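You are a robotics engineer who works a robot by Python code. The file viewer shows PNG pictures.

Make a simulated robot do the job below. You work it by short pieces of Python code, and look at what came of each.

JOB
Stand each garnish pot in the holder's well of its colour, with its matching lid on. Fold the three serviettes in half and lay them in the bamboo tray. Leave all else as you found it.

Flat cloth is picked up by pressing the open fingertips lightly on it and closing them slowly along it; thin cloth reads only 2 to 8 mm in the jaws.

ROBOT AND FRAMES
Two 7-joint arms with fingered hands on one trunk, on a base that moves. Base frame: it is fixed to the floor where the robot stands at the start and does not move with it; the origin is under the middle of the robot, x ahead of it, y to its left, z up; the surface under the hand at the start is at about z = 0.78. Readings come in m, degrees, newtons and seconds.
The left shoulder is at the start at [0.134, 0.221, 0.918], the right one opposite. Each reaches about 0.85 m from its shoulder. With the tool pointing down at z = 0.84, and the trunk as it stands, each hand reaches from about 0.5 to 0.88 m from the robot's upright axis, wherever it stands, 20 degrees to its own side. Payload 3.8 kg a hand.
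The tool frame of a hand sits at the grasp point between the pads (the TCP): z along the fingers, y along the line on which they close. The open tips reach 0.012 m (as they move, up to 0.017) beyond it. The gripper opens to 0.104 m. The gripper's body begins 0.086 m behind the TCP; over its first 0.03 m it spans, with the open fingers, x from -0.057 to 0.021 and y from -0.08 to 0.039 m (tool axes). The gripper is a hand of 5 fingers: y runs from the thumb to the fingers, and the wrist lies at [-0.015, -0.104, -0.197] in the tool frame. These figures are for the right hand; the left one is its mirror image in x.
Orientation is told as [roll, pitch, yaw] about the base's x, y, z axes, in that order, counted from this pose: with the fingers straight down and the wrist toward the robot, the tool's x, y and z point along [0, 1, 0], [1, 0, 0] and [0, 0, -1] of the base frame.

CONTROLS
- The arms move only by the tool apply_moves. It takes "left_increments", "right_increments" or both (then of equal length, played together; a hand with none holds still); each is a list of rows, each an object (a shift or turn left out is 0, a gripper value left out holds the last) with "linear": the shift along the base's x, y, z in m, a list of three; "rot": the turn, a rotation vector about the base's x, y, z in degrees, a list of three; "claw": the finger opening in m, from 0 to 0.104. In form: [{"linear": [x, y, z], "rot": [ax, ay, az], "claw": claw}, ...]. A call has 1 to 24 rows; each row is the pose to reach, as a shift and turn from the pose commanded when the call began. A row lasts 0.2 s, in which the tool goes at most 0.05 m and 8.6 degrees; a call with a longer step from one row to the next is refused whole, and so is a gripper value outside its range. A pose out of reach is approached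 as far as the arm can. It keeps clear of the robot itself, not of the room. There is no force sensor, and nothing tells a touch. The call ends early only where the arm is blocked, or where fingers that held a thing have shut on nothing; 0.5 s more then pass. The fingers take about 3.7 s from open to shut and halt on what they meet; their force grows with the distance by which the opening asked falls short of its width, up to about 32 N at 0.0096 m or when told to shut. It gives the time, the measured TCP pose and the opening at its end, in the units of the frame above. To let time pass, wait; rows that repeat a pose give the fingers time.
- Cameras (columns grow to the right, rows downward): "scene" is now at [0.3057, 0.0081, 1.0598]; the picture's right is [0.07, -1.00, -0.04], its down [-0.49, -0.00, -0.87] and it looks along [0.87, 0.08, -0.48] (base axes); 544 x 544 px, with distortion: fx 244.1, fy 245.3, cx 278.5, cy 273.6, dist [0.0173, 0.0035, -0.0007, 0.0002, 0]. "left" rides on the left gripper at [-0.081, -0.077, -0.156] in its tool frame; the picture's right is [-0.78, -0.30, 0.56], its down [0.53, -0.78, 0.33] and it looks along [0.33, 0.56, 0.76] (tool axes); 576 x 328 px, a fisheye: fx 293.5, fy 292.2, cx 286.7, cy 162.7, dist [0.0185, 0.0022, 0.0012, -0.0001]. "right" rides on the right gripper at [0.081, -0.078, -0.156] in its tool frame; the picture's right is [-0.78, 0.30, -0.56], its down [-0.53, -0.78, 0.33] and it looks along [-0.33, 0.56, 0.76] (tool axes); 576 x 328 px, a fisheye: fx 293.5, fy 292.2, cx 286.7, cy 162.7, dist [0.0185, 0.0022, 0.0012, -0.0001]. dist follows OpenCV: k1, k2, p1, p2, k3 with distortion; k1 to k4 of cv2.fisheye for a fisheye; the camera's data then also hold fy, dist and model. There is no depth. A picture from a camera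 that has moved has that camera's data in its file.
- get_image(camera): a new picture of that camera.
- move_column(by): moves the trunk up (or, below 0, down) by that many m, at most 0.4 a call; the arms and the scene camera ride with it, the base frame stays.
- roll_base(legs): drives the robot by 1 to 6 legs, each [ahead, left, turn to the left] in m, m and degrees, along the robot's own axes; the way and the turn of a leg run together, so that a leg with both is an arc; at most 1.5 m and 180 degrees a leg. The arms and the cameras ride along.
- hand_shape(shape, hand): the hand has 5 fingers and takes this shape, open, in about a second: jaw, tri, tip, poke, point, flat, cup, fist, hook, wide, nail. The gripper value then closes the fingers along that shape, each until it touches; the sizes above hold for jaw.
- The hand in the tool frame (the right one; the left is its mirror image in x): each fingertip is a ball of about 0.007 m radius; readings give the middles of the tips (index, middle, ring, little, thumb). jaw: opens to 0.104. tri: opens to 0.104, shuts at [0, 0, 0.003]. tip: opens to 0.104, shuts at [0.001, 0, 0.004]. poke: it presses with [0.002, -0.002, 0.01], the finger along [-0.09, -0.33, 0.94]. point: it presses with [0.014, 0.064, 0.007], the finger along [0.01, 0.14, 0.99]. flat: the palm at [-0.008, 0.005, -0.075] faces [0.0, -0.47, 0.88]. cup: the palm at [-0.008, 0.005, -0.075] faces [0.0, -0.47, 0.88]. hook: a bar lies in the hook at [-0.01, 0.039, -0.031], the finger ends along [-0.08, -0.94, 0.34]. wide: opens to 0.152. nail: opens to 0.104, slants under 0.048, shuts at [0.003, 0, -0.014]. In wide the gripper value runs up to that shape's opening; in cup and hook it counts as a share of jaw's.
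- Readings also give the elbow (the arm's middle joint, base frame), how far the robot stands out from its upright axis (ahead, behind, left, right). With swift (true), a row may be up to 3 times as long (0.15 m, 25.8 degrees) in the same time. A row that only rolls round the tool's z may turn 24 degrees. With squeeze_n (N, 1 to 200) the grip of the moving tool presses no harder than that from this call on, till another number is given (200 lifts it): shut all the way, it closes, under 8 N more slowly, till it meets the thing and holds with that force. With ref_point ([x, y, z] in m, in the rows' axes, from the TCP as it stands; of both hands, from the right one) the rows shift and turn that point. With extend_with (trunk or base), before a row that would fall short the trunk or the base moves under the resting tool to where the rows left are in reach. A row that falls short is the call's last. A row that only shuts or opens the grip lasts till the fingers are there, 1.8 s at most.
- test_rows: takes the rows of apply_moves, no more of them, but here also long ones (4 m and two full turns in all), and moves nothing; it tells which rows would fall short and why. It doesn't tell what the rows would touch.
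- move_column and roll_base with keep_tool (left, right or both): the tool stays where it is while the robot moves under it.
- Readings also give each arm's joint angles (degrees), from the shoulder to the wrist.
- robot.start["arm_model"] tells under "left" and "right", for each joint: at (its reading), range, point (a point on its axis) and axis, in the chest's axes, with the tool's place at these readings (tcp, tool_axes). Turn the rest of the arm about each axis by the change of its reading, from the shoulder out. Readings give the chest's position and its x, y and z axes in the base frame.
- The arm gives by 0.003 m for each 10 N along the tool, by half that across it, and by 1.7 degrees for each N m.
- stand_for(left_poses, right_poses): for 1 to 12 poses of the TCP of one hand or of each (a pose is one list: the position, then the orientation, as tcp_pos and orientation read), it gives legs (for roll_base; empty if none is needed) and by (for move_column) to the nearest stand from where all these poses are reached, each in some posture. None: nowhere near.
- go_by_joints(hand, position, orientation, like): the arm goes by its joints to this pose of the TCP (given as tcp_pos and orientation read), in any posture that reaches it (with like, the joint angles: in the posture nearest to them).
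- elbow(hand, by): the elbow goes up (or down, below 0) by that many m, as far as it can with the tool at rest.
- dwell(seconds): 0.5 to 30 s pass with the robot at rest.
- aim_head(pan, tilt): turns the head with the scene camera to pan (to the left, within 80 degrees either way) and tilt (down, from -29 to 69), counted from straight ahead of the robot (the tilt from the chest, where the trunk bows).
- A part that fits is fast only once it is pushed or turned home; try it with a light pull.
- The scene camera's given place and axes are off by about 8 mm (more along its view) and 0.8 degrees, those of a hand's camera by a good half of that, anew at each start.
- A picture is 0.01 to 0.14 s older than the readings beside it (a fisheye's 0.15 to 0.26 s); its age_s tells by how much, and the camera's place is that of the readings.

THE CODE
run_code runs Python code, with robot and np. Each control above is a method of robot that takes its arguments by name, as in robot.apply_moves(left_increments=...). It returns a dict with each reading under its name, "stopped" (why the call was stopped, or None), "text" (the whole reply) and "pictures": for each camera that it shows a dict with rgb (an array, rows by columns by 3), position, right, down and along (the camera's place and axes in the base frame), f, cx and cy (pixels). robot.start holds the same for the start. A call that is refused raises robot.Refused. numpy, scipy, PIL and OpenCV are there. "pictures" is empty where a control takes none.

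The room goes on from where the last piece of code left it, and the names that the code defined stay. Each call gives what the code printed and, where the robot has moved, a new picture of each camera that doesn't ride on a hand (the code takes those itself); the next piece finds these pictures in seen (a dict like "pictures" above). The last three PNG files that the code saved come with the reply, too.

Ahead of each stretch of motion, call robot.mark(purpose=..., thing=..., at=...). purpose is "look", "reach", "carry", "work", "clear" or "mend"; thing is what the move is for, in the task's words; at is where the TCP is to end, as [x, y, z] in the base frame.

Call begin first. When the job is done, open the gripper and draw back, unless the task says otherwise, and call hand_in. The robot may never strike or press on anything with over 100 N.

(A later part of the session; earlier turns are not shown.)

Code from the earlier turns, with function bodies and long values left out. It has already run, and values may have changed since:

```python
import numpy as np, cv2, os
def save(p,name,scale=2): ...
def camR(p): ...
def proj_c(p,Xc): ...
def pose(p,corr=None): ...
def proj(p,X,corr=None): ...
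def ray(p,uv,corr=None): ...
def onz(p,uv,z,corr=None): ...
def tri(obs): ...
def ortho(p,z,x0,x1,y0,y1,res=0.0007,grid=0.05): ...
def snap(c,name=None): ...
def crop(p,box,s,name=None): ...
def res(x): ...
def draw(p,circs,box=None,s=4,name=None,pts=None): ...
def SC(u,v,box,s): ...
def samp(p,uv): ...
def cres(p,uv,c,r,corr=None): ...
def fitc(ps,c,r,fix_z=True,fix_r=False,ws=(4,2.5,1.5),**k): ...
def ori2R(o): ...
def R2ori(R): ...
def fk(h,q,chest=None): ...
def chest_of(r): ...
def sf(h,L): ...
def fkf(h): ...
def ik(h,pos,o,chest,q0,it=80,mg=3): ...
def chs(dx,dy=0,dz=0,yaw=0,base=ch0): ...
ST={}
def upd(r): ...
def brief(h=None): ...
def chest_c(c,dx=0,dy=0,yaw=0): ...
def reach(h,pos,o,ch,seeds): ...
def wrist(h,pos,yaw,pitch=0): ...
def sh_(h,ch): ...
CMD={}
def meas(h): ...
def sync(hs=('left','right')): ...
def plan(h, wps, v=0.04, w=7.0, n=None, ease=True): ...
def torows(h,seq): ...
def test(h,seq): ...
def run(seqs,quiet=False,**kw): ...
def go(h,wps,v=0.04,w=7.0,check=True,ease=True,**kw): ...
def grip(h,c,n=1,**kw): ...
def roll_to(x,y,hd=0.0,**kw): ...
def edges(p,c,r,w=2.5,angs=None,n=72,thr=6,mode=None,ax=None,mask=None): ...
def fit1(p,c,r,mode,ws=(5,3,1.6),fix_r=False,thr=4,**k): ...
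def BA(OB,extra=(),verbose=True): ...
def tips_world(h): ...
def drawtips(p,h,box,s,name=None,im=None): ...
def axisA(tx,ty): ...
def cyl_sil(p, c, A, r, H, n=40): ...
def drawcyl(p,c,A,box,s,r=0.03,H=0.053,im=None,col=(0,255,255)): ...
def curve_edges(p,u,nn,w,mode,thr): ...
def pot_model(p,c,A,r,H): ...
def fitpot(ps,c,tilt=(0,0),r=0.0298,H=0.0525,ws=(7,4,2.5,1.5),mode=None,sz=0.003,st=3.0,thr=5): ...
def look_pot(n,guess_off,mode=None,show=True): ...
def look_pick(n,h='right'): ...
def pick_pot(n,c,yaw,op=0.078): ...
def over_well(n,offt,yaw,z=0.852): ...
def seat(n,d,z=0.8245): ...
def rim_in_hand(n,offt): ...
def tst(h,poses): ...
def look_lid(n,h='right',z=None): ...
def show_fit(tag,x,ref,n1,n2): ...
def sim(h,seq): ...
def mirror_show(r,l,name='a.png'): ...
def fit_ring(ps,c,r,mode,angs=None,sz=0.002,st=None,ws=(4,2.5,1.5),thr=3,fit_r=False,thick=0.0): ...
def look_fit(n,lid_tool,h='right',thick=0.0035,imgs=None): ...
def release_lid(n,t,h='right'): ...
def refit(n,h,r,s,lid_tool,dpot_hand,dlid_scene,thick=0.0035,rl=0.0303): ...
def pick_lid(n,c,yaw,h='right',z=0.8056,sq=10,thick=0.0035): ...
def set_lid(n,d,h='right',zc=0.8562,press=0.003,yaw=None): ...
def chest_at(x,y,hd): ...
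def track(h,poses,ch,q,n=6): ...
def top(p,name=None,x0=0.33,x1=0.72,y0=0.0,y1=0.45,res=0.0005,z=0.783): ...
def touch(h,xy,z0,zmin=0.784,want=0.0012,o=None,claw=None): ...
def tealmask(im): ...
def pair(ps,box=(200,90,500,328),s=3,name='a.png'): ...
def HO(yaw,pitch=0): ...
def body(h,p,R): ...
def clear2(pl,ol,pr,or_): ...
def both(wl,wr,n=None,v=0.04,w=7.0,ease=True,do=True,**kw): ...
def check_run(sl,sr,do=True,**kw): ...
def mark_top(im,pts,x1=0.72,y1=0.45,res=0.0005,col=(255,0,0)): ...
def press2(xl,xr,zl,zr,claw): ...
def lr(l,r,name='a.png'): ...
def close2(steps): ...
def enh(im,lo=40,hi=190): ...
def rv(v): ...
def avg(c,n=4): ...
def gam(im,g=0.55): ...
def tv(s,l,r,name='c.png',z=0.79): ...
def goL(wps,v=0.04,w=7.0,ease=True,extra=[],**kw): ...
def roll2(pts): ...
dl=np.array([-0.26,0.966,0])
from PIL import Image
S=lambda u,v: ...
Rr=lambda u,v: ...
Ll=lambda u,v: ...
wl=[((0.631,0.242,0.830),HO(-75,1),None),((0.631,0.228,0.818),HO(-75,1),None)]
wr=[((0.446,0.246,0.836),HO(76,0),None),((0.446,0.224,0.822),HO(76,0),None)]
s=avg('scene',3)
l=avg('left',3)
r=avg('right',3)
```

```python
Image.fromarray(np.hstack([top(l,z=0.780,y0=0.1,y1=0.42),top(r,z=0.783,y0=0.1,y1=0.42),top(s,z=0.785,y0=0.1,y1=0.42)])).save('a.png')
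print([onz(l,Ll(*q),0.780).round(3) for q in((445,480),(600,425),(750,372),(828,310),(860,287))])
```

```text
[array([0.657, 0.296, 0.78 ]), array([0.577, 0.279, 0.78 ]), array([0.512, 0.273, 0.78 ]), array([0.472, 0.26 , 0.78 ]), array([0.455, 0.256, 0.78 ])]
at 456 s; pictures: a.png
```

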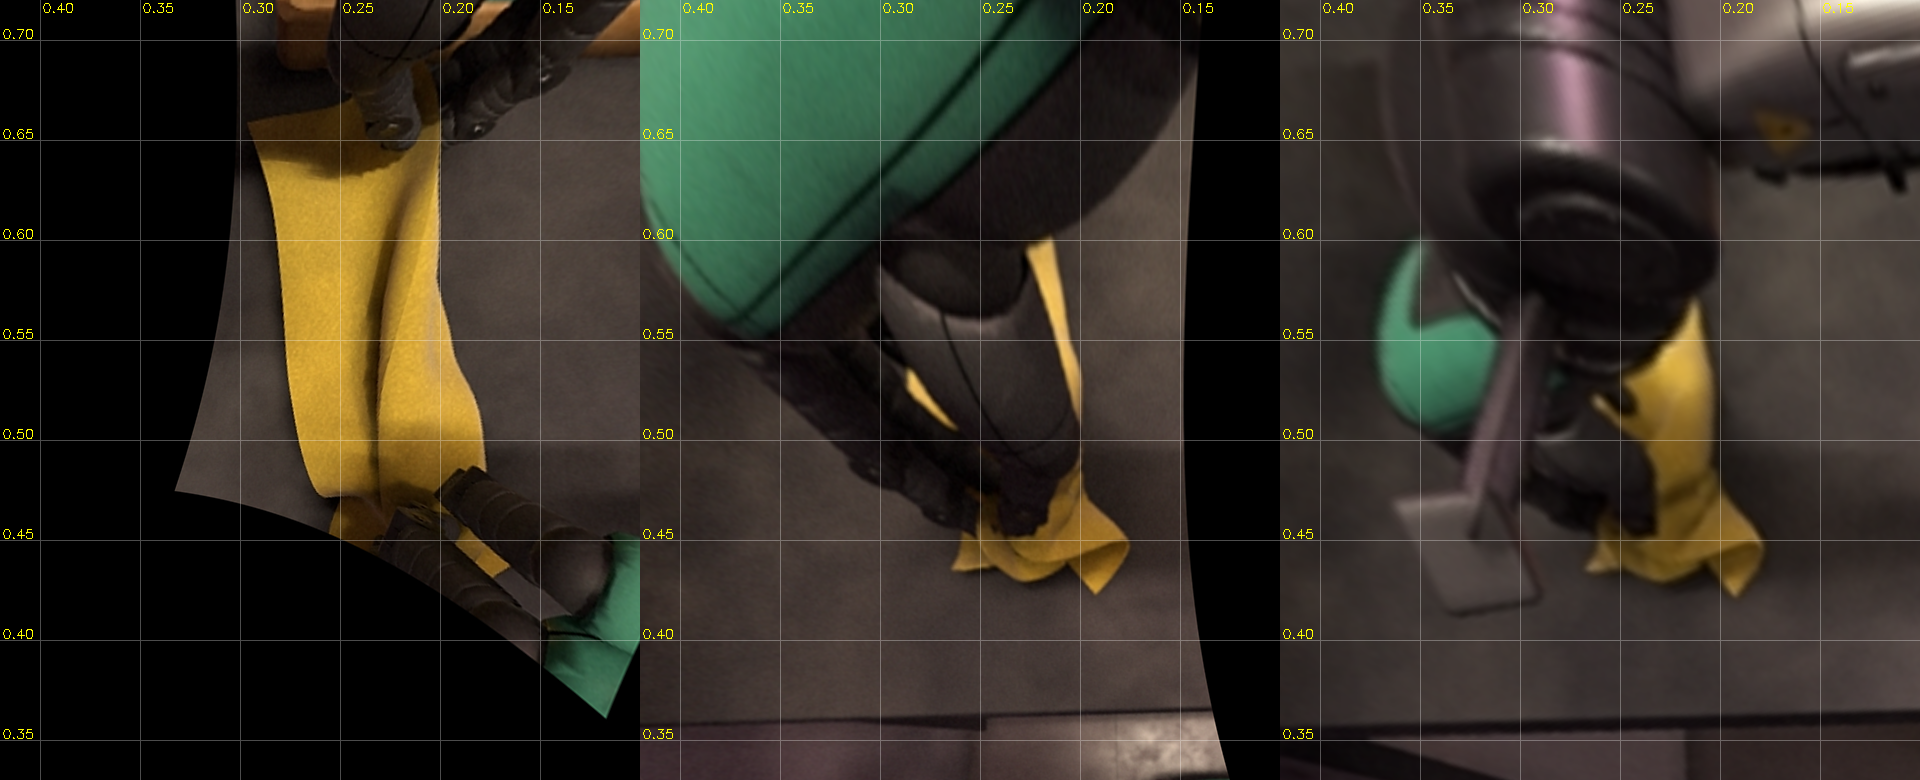

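```python
robot.mark(purpose='clear',thing='yellow serviette',at=[0.631,0.226,0.84])
pl,Rl=CMD['left']; pr,Rr_=CMD['right']
sl=[(pl+[0,0,dz],Rl,c) for dz,c in((0,0.014),(0,0.022),(0.004,0.026),(0.012,0.028),(0.024,0.03))]
sr=[(pr+[0,0,dz],Rr_,c) for dz,c in((0,0.014),(0,0.022),(0.004,0.026),(0.012,0.028),(0.024,0.03))]
check_run(sl,sr)
wl=[((0.63,0.235,0.875),HO(-68,1),0.045),((0.61,0.26,0.885),HO(-45,1),0.075),((0.567,0.257,0.85),HO(0,1.3),0.104)]
wr=[((0.445,0.19,0.895),HO(70,0),0.04),((0.45,0.05,0.93),HO(48,0),0.05),((0.46,-0.06,0.935),HO(30,0),0.05)]
sl,sr=both(wl,wr,do=False)
l=avg('left',2); s=avg('scene',2)
Image.fromarray(np.hstack([top(l,z=0.780,y0=0.1,y1=0.42),top(s,z=0.785,y0=0.1,y1=0.42)])).save('a.png')
```

```text
rows 5 hand gap, shelf gap [0.043 0.23 ] elbow y 0.417 ['every row is in reach']
left [0.631, 0.228, 0.8412] [0.2, -1.0, -75.1] w 0.0281 err mm [ 0.   0.  -0.8] q [83.7, 57.5, -65.8, 78.7, 110.4, -74.1, -59.9] elb [0.2979, 0.4132, 1.0159] trunk -0.153 t 458.0
right [0.4466, 0.2252, 0.8457] [-0.1, 0.1, 75.8] w 0.0297 err mm [ 0.6  1.2 -0.3] q [101.7, -4.8, -91.9, 86.3, -103.4, 52.8, -160.7] elb [0.4122, -0.208, 1.055] trunk -0.153 t 458.0
rows 12 hand gap, shelf gap [0.049 0.234] elbow y 0.467 ['every row is in reach']
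at 458 s; pictures: scene, a.png
```

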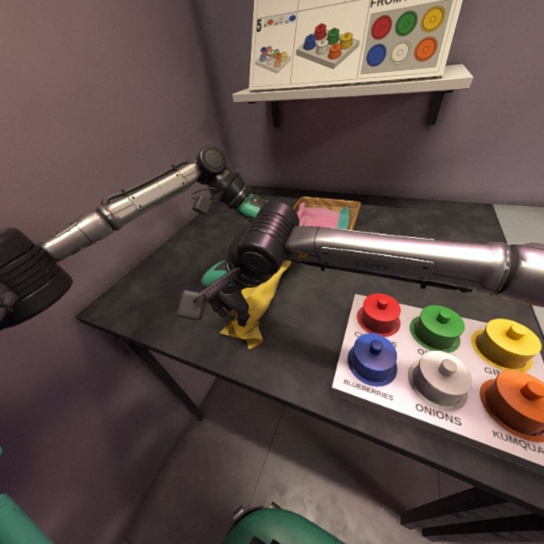

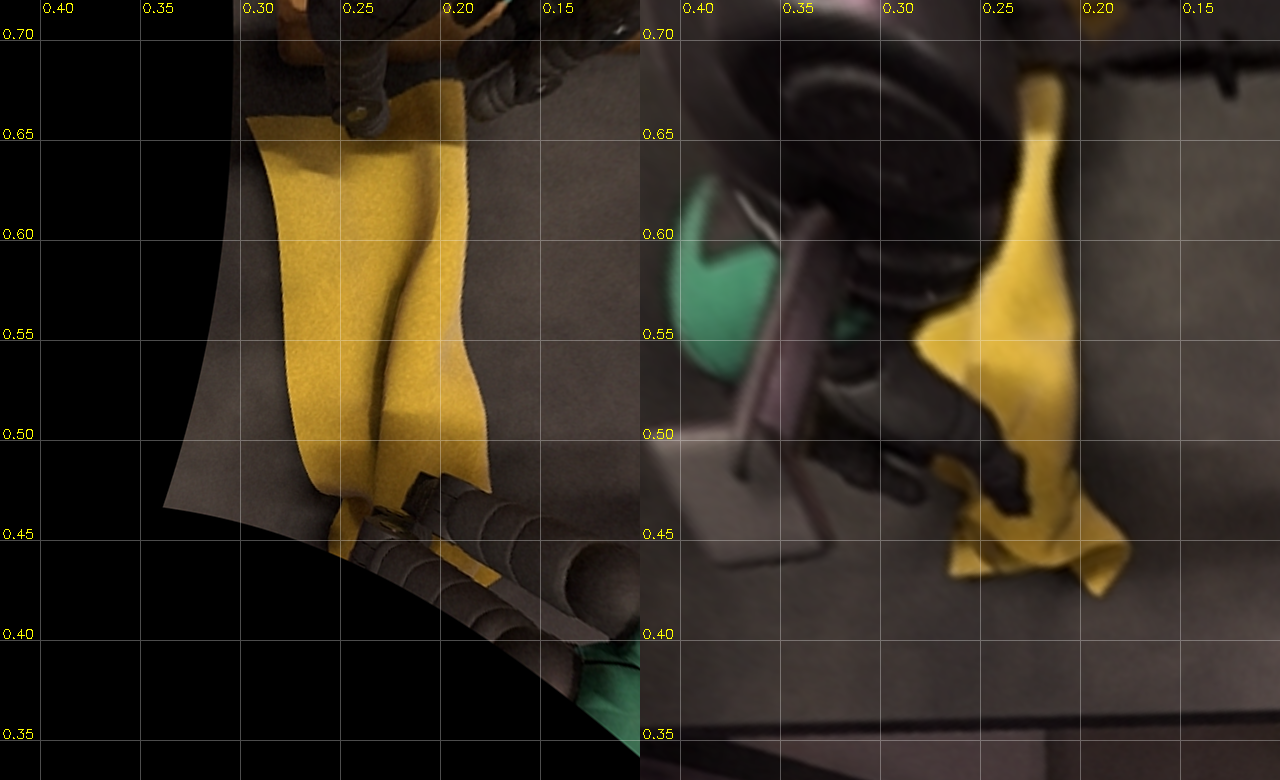

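```python
robot.mark(purpose='mend',thing='yellow serviette',at=[0.567,0.257,0.85])
check_run(sl,sr)
l=avg('left',2); s=avg('scene',3)
T=tips_world('left'); print(T.round(3))
Image.fromarray(np.hstack([mark_top(top(l,z=0.780,y0=0.1,y1=0.42),T,y1=0.42),mark_top(top(s,z=0.785,y0=0.1,y1=0.42),T,y1=0.42)])).save('a.png')
crop(s,(180,230,330,370),7,'b.png')
```

```text
rows 12 hand gap, shelf gap [0.049 0.234] elbow y 0.467 ['every row is in reach']
left [0.5673, 0.2573, 0.8498] [-0.1, -1.4, 0.0] w 0.0961 err mm [ 0.3  0.3 -0.2] q [78.6, 81.9, -67.5, 123.7, 58.2, -62.0, 48.3] elb [0.1909, 0.466, 1.047] trunk -0.153 t 460.9
right [0.4612, -0.0586, 0.9344] [0.0, -0.1, 29.8] w 0.0492 err mm [ 1.2  1.4 -0.6] q [113.0, 45.9, -85.2, 134.6, -109.9, 75.2, -117.3] elb [0.3441, -0.451, 1.1051] trunk -0.153 t 460.9
[[0.625 0.252 0.849]
 [0.627 0.268 0.848]
 [0.628 0.286 0.85 ]
 [0.623 0.301 0.871]
 [0.508 0.258 0.846]]
at 463 s; pictures: scene, a.png, b.png
```

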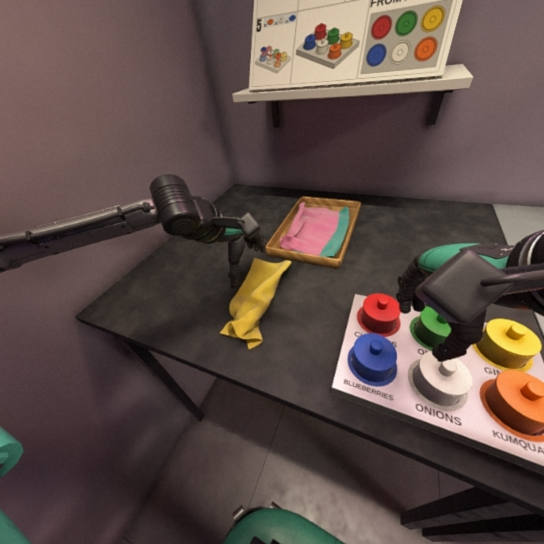

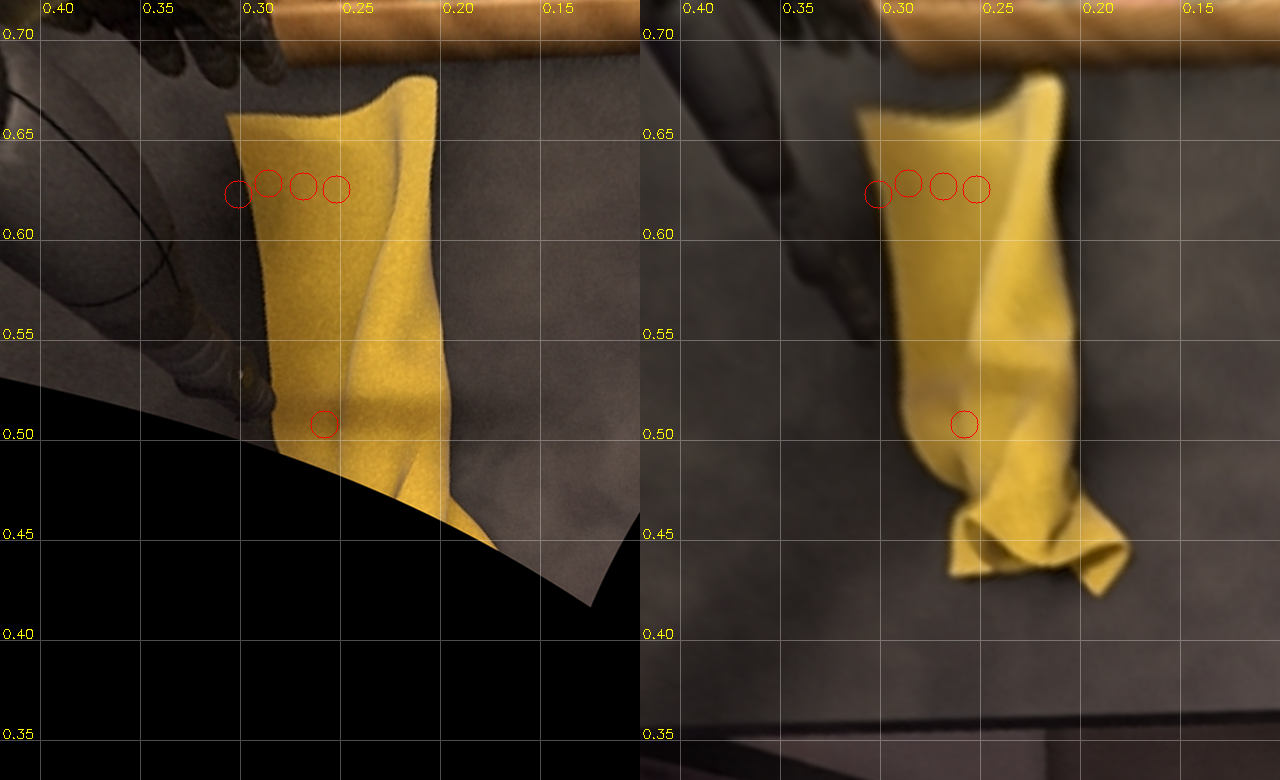

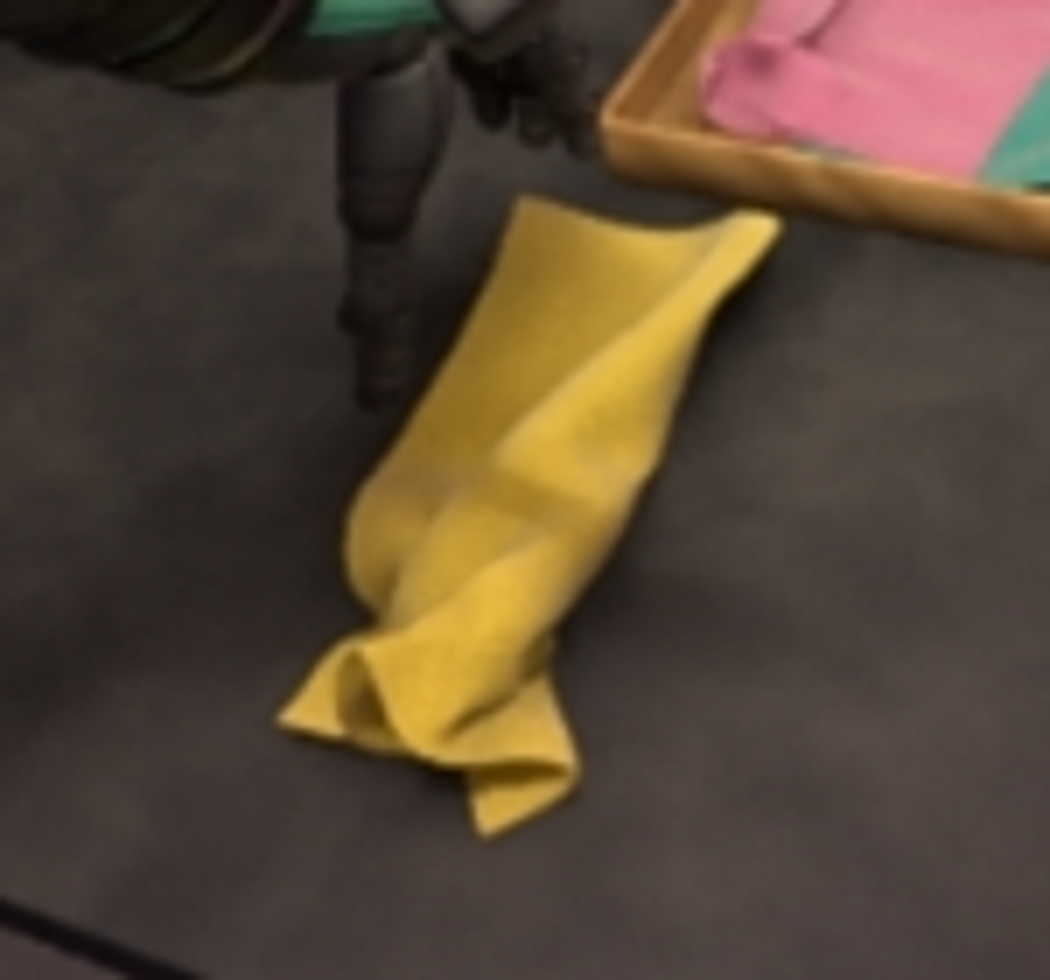

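```python
robot.mark(purpose='mend',thing='yellow serviette',at=[0.583,0.277,0.783])
goL([((0.580,0.274,0.825),HO(7,1.3),0.104),((0.583,0.277,0.803),HO(9,1.3),0.104)],v=0.025)
l0=l; l=avg('left',2); s=avg('scene',3)
T=tips_world('left'); print(T.round(3))
Image.fromarray(np.hstack([mark_top(top(l,z=0.780,y0=0.1,y1=0.42),T,y1=0.42),mark_top(top(s,z=0.785,y0=0.1,y1=0.42),T,y1=0.42)])).save('a.png')
crop(s,(200,230,310,360),8,'b.png')
```

```text
rows 4 [0.163 0.328] elbow 0.466 every row is in reach
left [0.5838, 0.2774, 0.8026] [-0.1, -1.2, 9.1] w 0.0959 err mm [ 0.8  0.4 -0.4] q [79.5, 78.8, -75.6, 118.8, 49.1, -60.8, 59.3] elb [0.2051, 0.462, 1.037] trunk -0.153 t 464.5
[[0.642 0.281 0.801]
 [0.641 0.298 0.801]
 [0.639 0.315 0.803]
 [0.632 0.329 0.823]
 [0.525 0.268 0.799]]
at 466 s; pictures: scene, a.png, b.png
```

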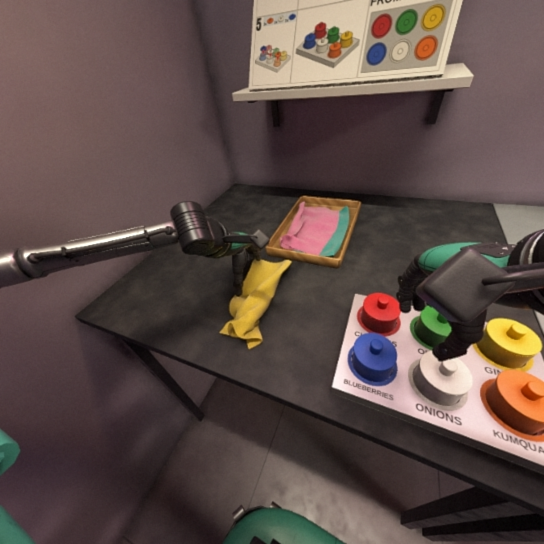

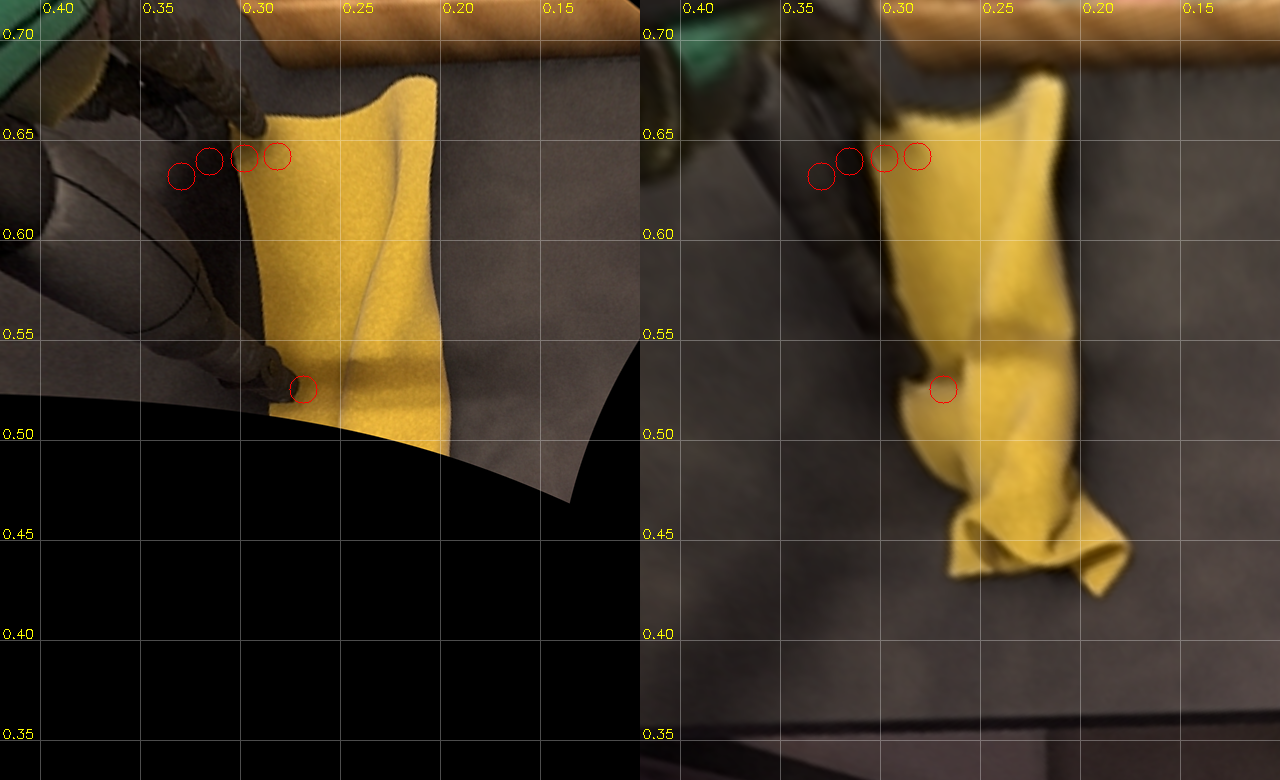

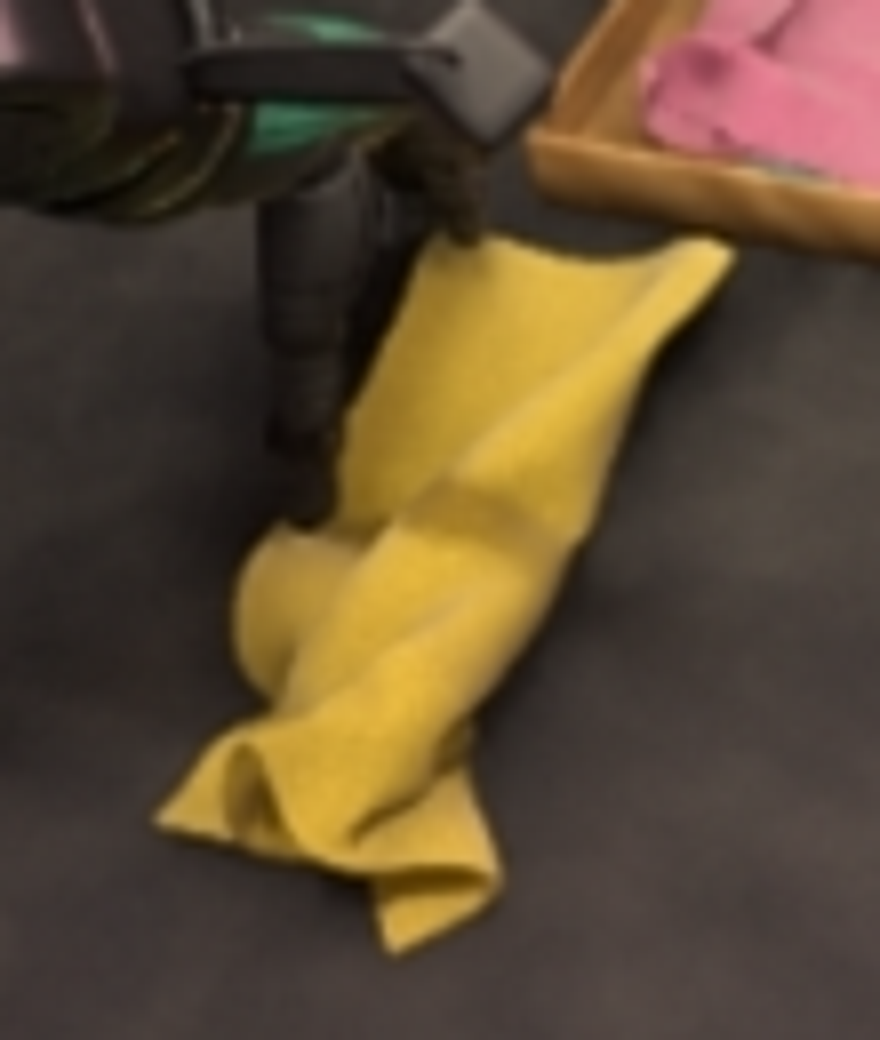

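```python
robot.mark(purpose='mend',thing='yellow serviette',at=[0.577,0.325,0.783])
R9=ori2R(HO(9,1.3))
seq=[(np.array([0.583,0.277,z]),R9,None) for z in(0.793,0.787,0.783)]+[(np.array([0.583-0.12*d,0.277+d,0.783]),R9,None) for d in(0.005,0.014,0.025,0.037,0.048)]
print(robot.test_rows(left_increments=torows('left',seq))['text'].split('\n')[0], max(x[1] for x in sim('left',seq)))
run({'left':seq})
l=avg('left',2); s=avg('scene',3)
T=tips_world('left'); print(T.round(3))
Image.fromarray(np.hstack([mark_top(top(l,z=0.780,y0=0.1,y1=0.42),T,y1=0.42),mark_top(top(s,z=0.785,y0=0.1,y1=0.42),T,y1=0.42)])).save('a.png')
crop(s,(180,230,310,360),8,'b.png')
```

```text
every row is in reach 0.469
left [0.5774, 0.3221, 0.7875] [-0.5, -0.8, 9.3] w 0.0931 err mm [ 0.2 -2.9  4.5] q [76.5, 84.0, -75.5, 115.6, 52.1, -53.3, 54.0] elb [0.181, 0.4679, 1.0449] trunk -0.153 t 468.9
[[0.635 0.326 0.786]
 [0.635 0.343 0.784]
 [0.633 0.36  0.787]
 [0.625 0.374 0.807]
 [0.519 0.312 0.785]]
at 471 s; pictures: scene, a.png, b.png
```

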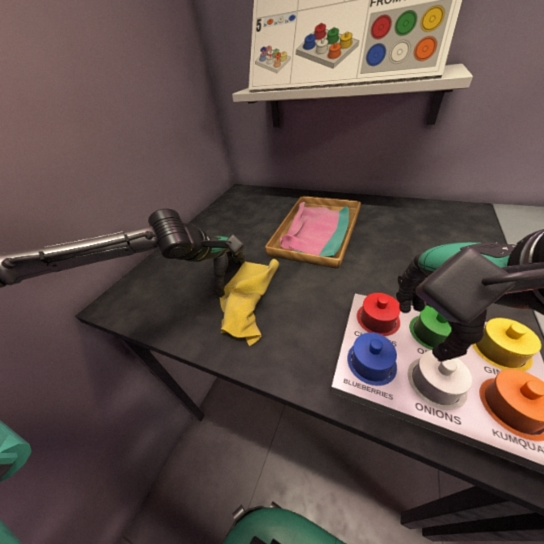

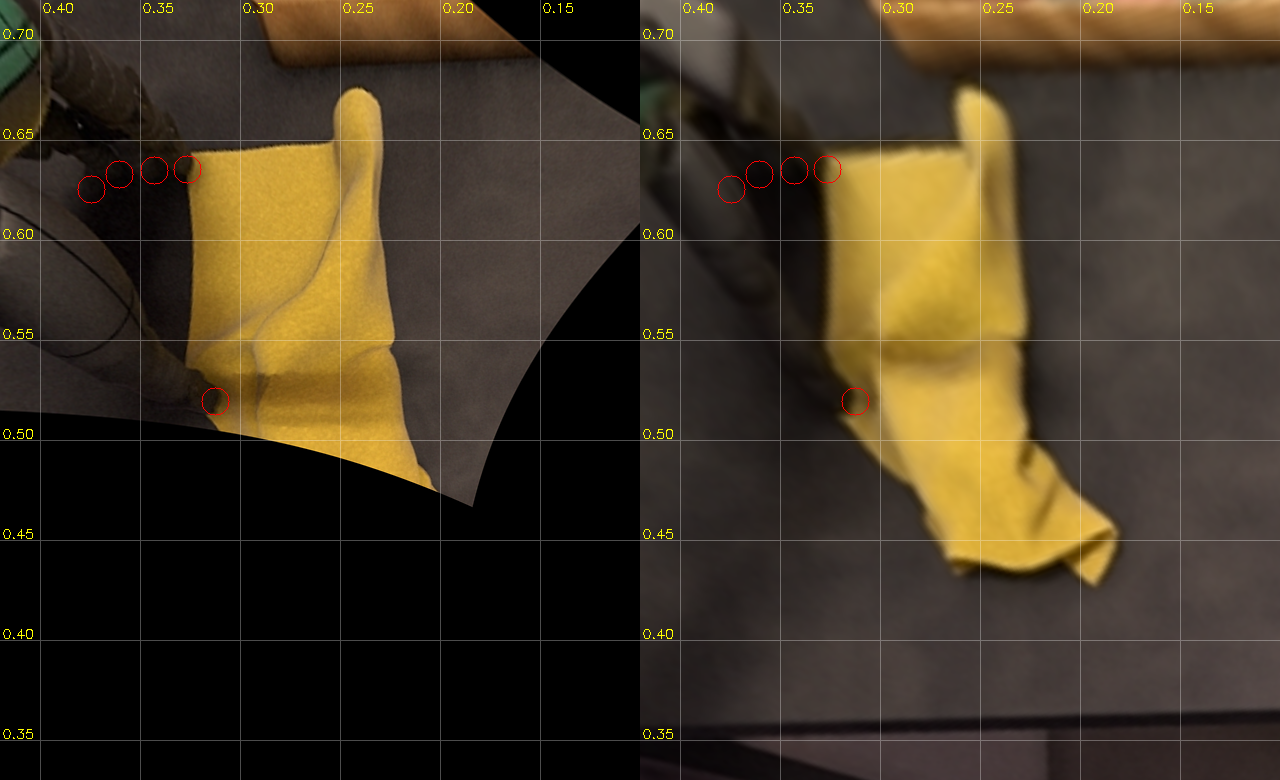

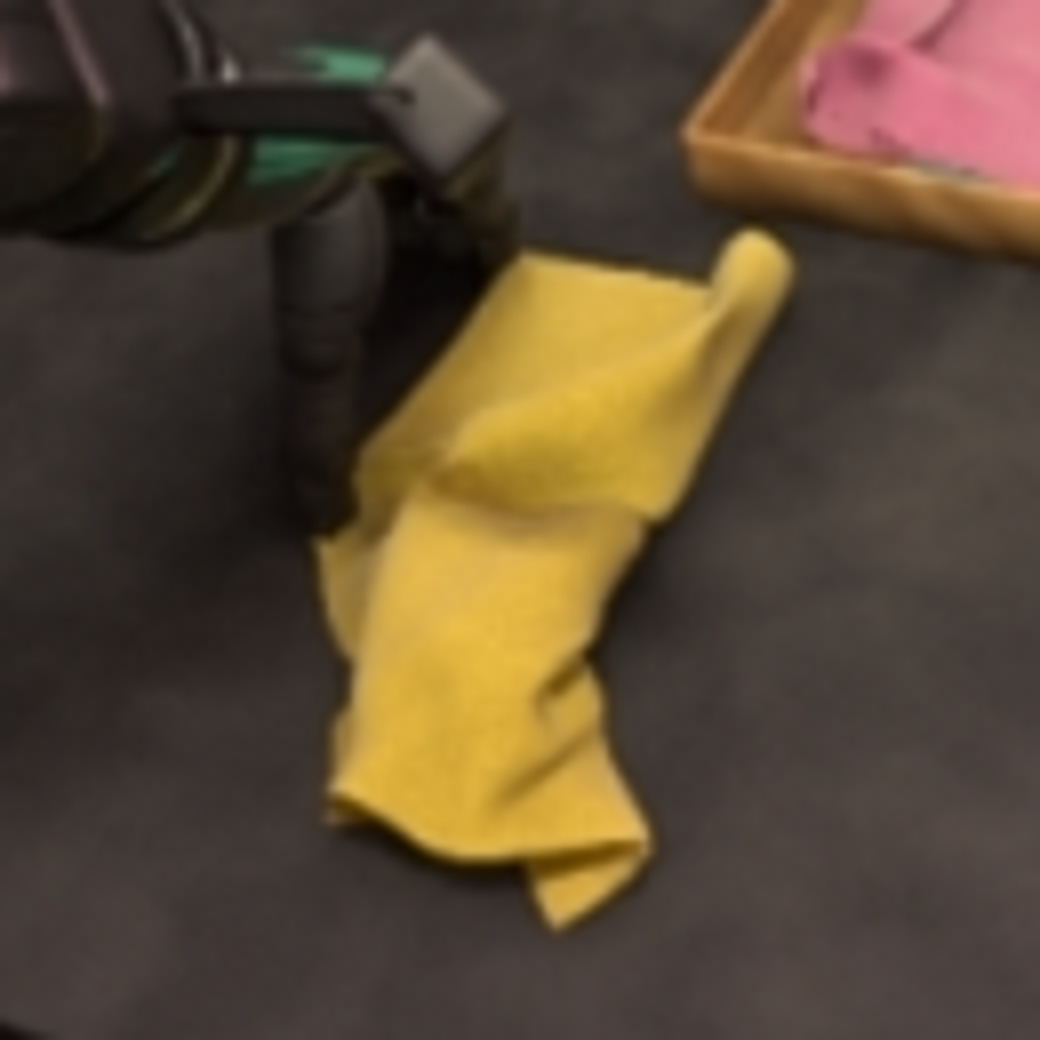

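```python
pl=CMD['left'][0]; ol=R2ori(CMD['left'][1])
for p in((0.452,0.20,0.85),(0.452,0.20,0.79),(0.48,0.16,0.79),(0.45,0.17,0.86)):
    print(p,[clear2(pl,ol,p,HO(y,0))[0] for y in(45,60,76,84)])
print(l['position'],s['position'])
```

```text
(0.452, 0.2, 0.85) [np.float64(-0.021), np.float64(-0.024), np.float64(-0.036), np.float64(-0.041)]
(0.452, 0.2, 0.79) [np.float64(0.023), np.float64(0.016), np.float64(0.008), np.float64(0.004)]
(0.48, 0.16, 0.79) [np.float64(0.029), np.float64(0.028), np.float64(0.03), np.float64(0.029)]
(0.45, 0.17, 0.86) [np.float64(-0.002), np.float64(-0.001), np.float64(-0.008), np.float64(-0.015)]
[0.5121 0.2311 0.9417] [0.2384 0.0009 1.196 ]
at 471 s; pictures: none, as the robot has not moved
```

```python
robot.mark(purpose='reach',thing='yellow serviette',at=[0.627,0.224,0.83])
lA=l; sA=s
sync(('left',))
goL([((0.578,0.323,0.81),HO(6,1.3),0.10),((0.60,0.29,0.845),HO(-30,1.2),0.07),((0.627,0.226,0.832),HO(-76,1.1),0.036)])
l=avg('left',3); s=avg('scene',3)
T=tips_world('left'); print(T.round(3))
Image.fromarray(np.hstack([mark_top(top(l,z=0.780,y0=0.1,y1=0.42),T,y1=0.42),mark_top(top(s,z=0.785,y0=0.1,y1=0.42),T,y1=0.42)])).save('a.png')
crop(s,(200,230,310,360),8,'b.png'); crop(l,(220,120,576,328),4.5,'c.png')
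```

```text
rows 14 [0.217 0.234] elbow 0.469 every row is in reach
left [0.6278, 0.2284, 0.8274] [0.6, -1.7, -76.4] w 0.0363 err mm [ 0.8  2.4 -4.6] q [83.1, 58.3, -67.4, 79.1, 112.0, -72.3, -62.7] elb [0.294, 0.415, 1.0142] trunk -0.153 t 474.6
[[0.628 0.205 0.825]
 [0.644 0.208 0.825]
 [0.661 0.209 0.827]
 [0.677 0.212 0.84 ]
 [0.622 0.253 0.824]]
at 475 s; pictures: scene, a.png, b.png, c.png
```

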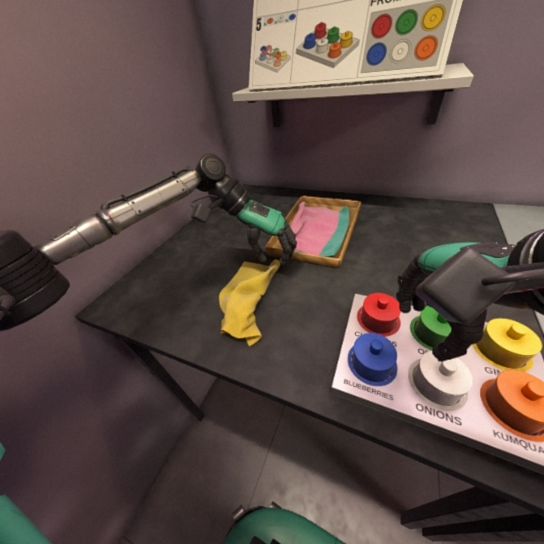

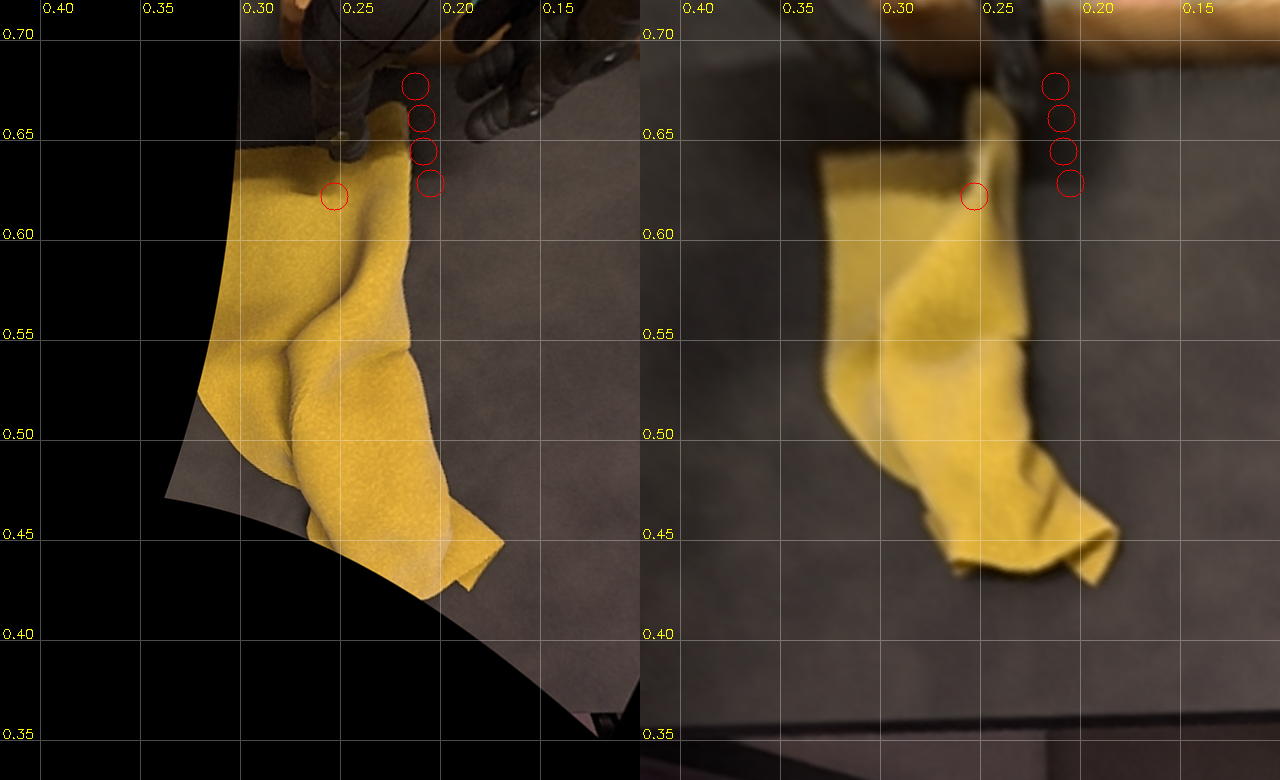

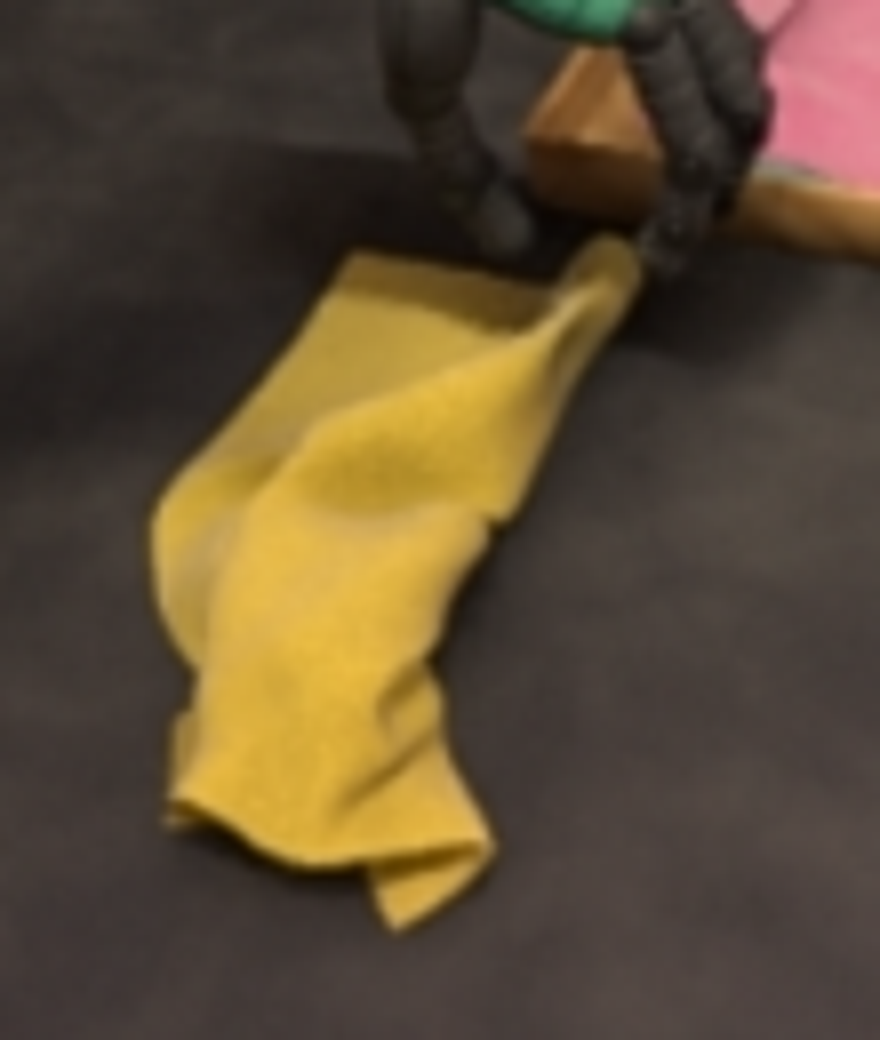

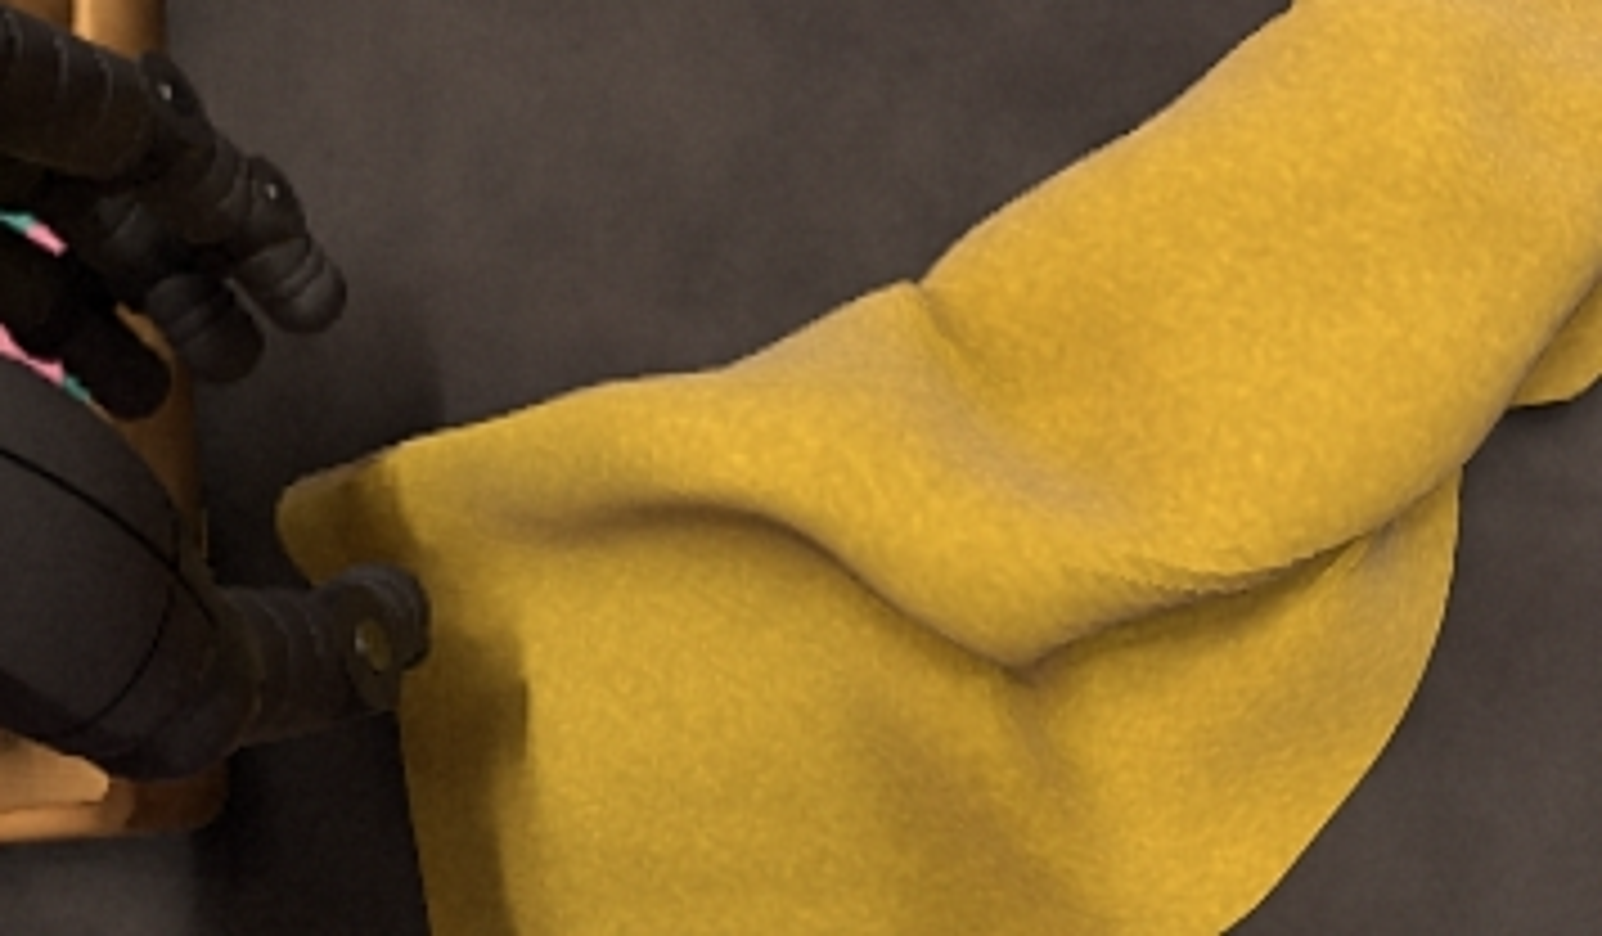

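```python
sync(('left',)); ST['left_claw']=0.036
robot.mark(purpose='reach',thing='yellow serviette',at=[0.621,0.222,0.791])
Rl=ori2R(HO(-76,1.1))
P=[(0.625,0.231,0.817),(0.623,0.232,0.807),(0.623,0.226,0.801),(0.623,0.219,0.796),(0.623,0.213,0.792),(0.623,0.212,0.7905)]
seq=[(np.array(p),Rl,0.036) for p in P]
p=np.array(P[-1])
for i,c in enumerate((0.032,0.028,0.024)): seq.append((p+np.array(dl)*0.002*(i+1),Rl,c))
print(robot.test_rows(left_increments=torows('left',seq))['text'].split('\n')[0])
run({'left':seq},squeeze_n=12)
l=avg('left',3); s=avg('scene',3)
T=tips_world('left'); print(T.round(3))
Image.fromarray(np.hstack([mark_top(top(l,z=0.780,y0=0.1,y1=0.42),T,y1=0.42),mark_top(top(s,z=0.785,y0=0.1,y1=0.42),T,y1=0.42)])).save('a.png')
crop(s,(200,230,310,360),8,'b.png'); crop(l,(220,120,576,328),4.5,'c.png')
```

```text
every row is in reach
left [0.6209, 0.218, 0.7911] [-0.3, -1.0, -75.8] w 0.0263 err mm [-0.5  0.2  0.6] q [80.9, 58.2, -70.5, 80.3, 111.7, -67.9, -62.5] elb [0.2929, 0.414, 1.005] trunk -0.153 t 476.9
[[0.62  0.198 0.787]
 [0.637 0.2   0.787]
 [0.653 0.208 0.79 ]
 [0.668 0.208 0.803]
 [0.617 0.236 0.789]]
at 477 s; pictures: scene, a.png, b.png, c.png
```

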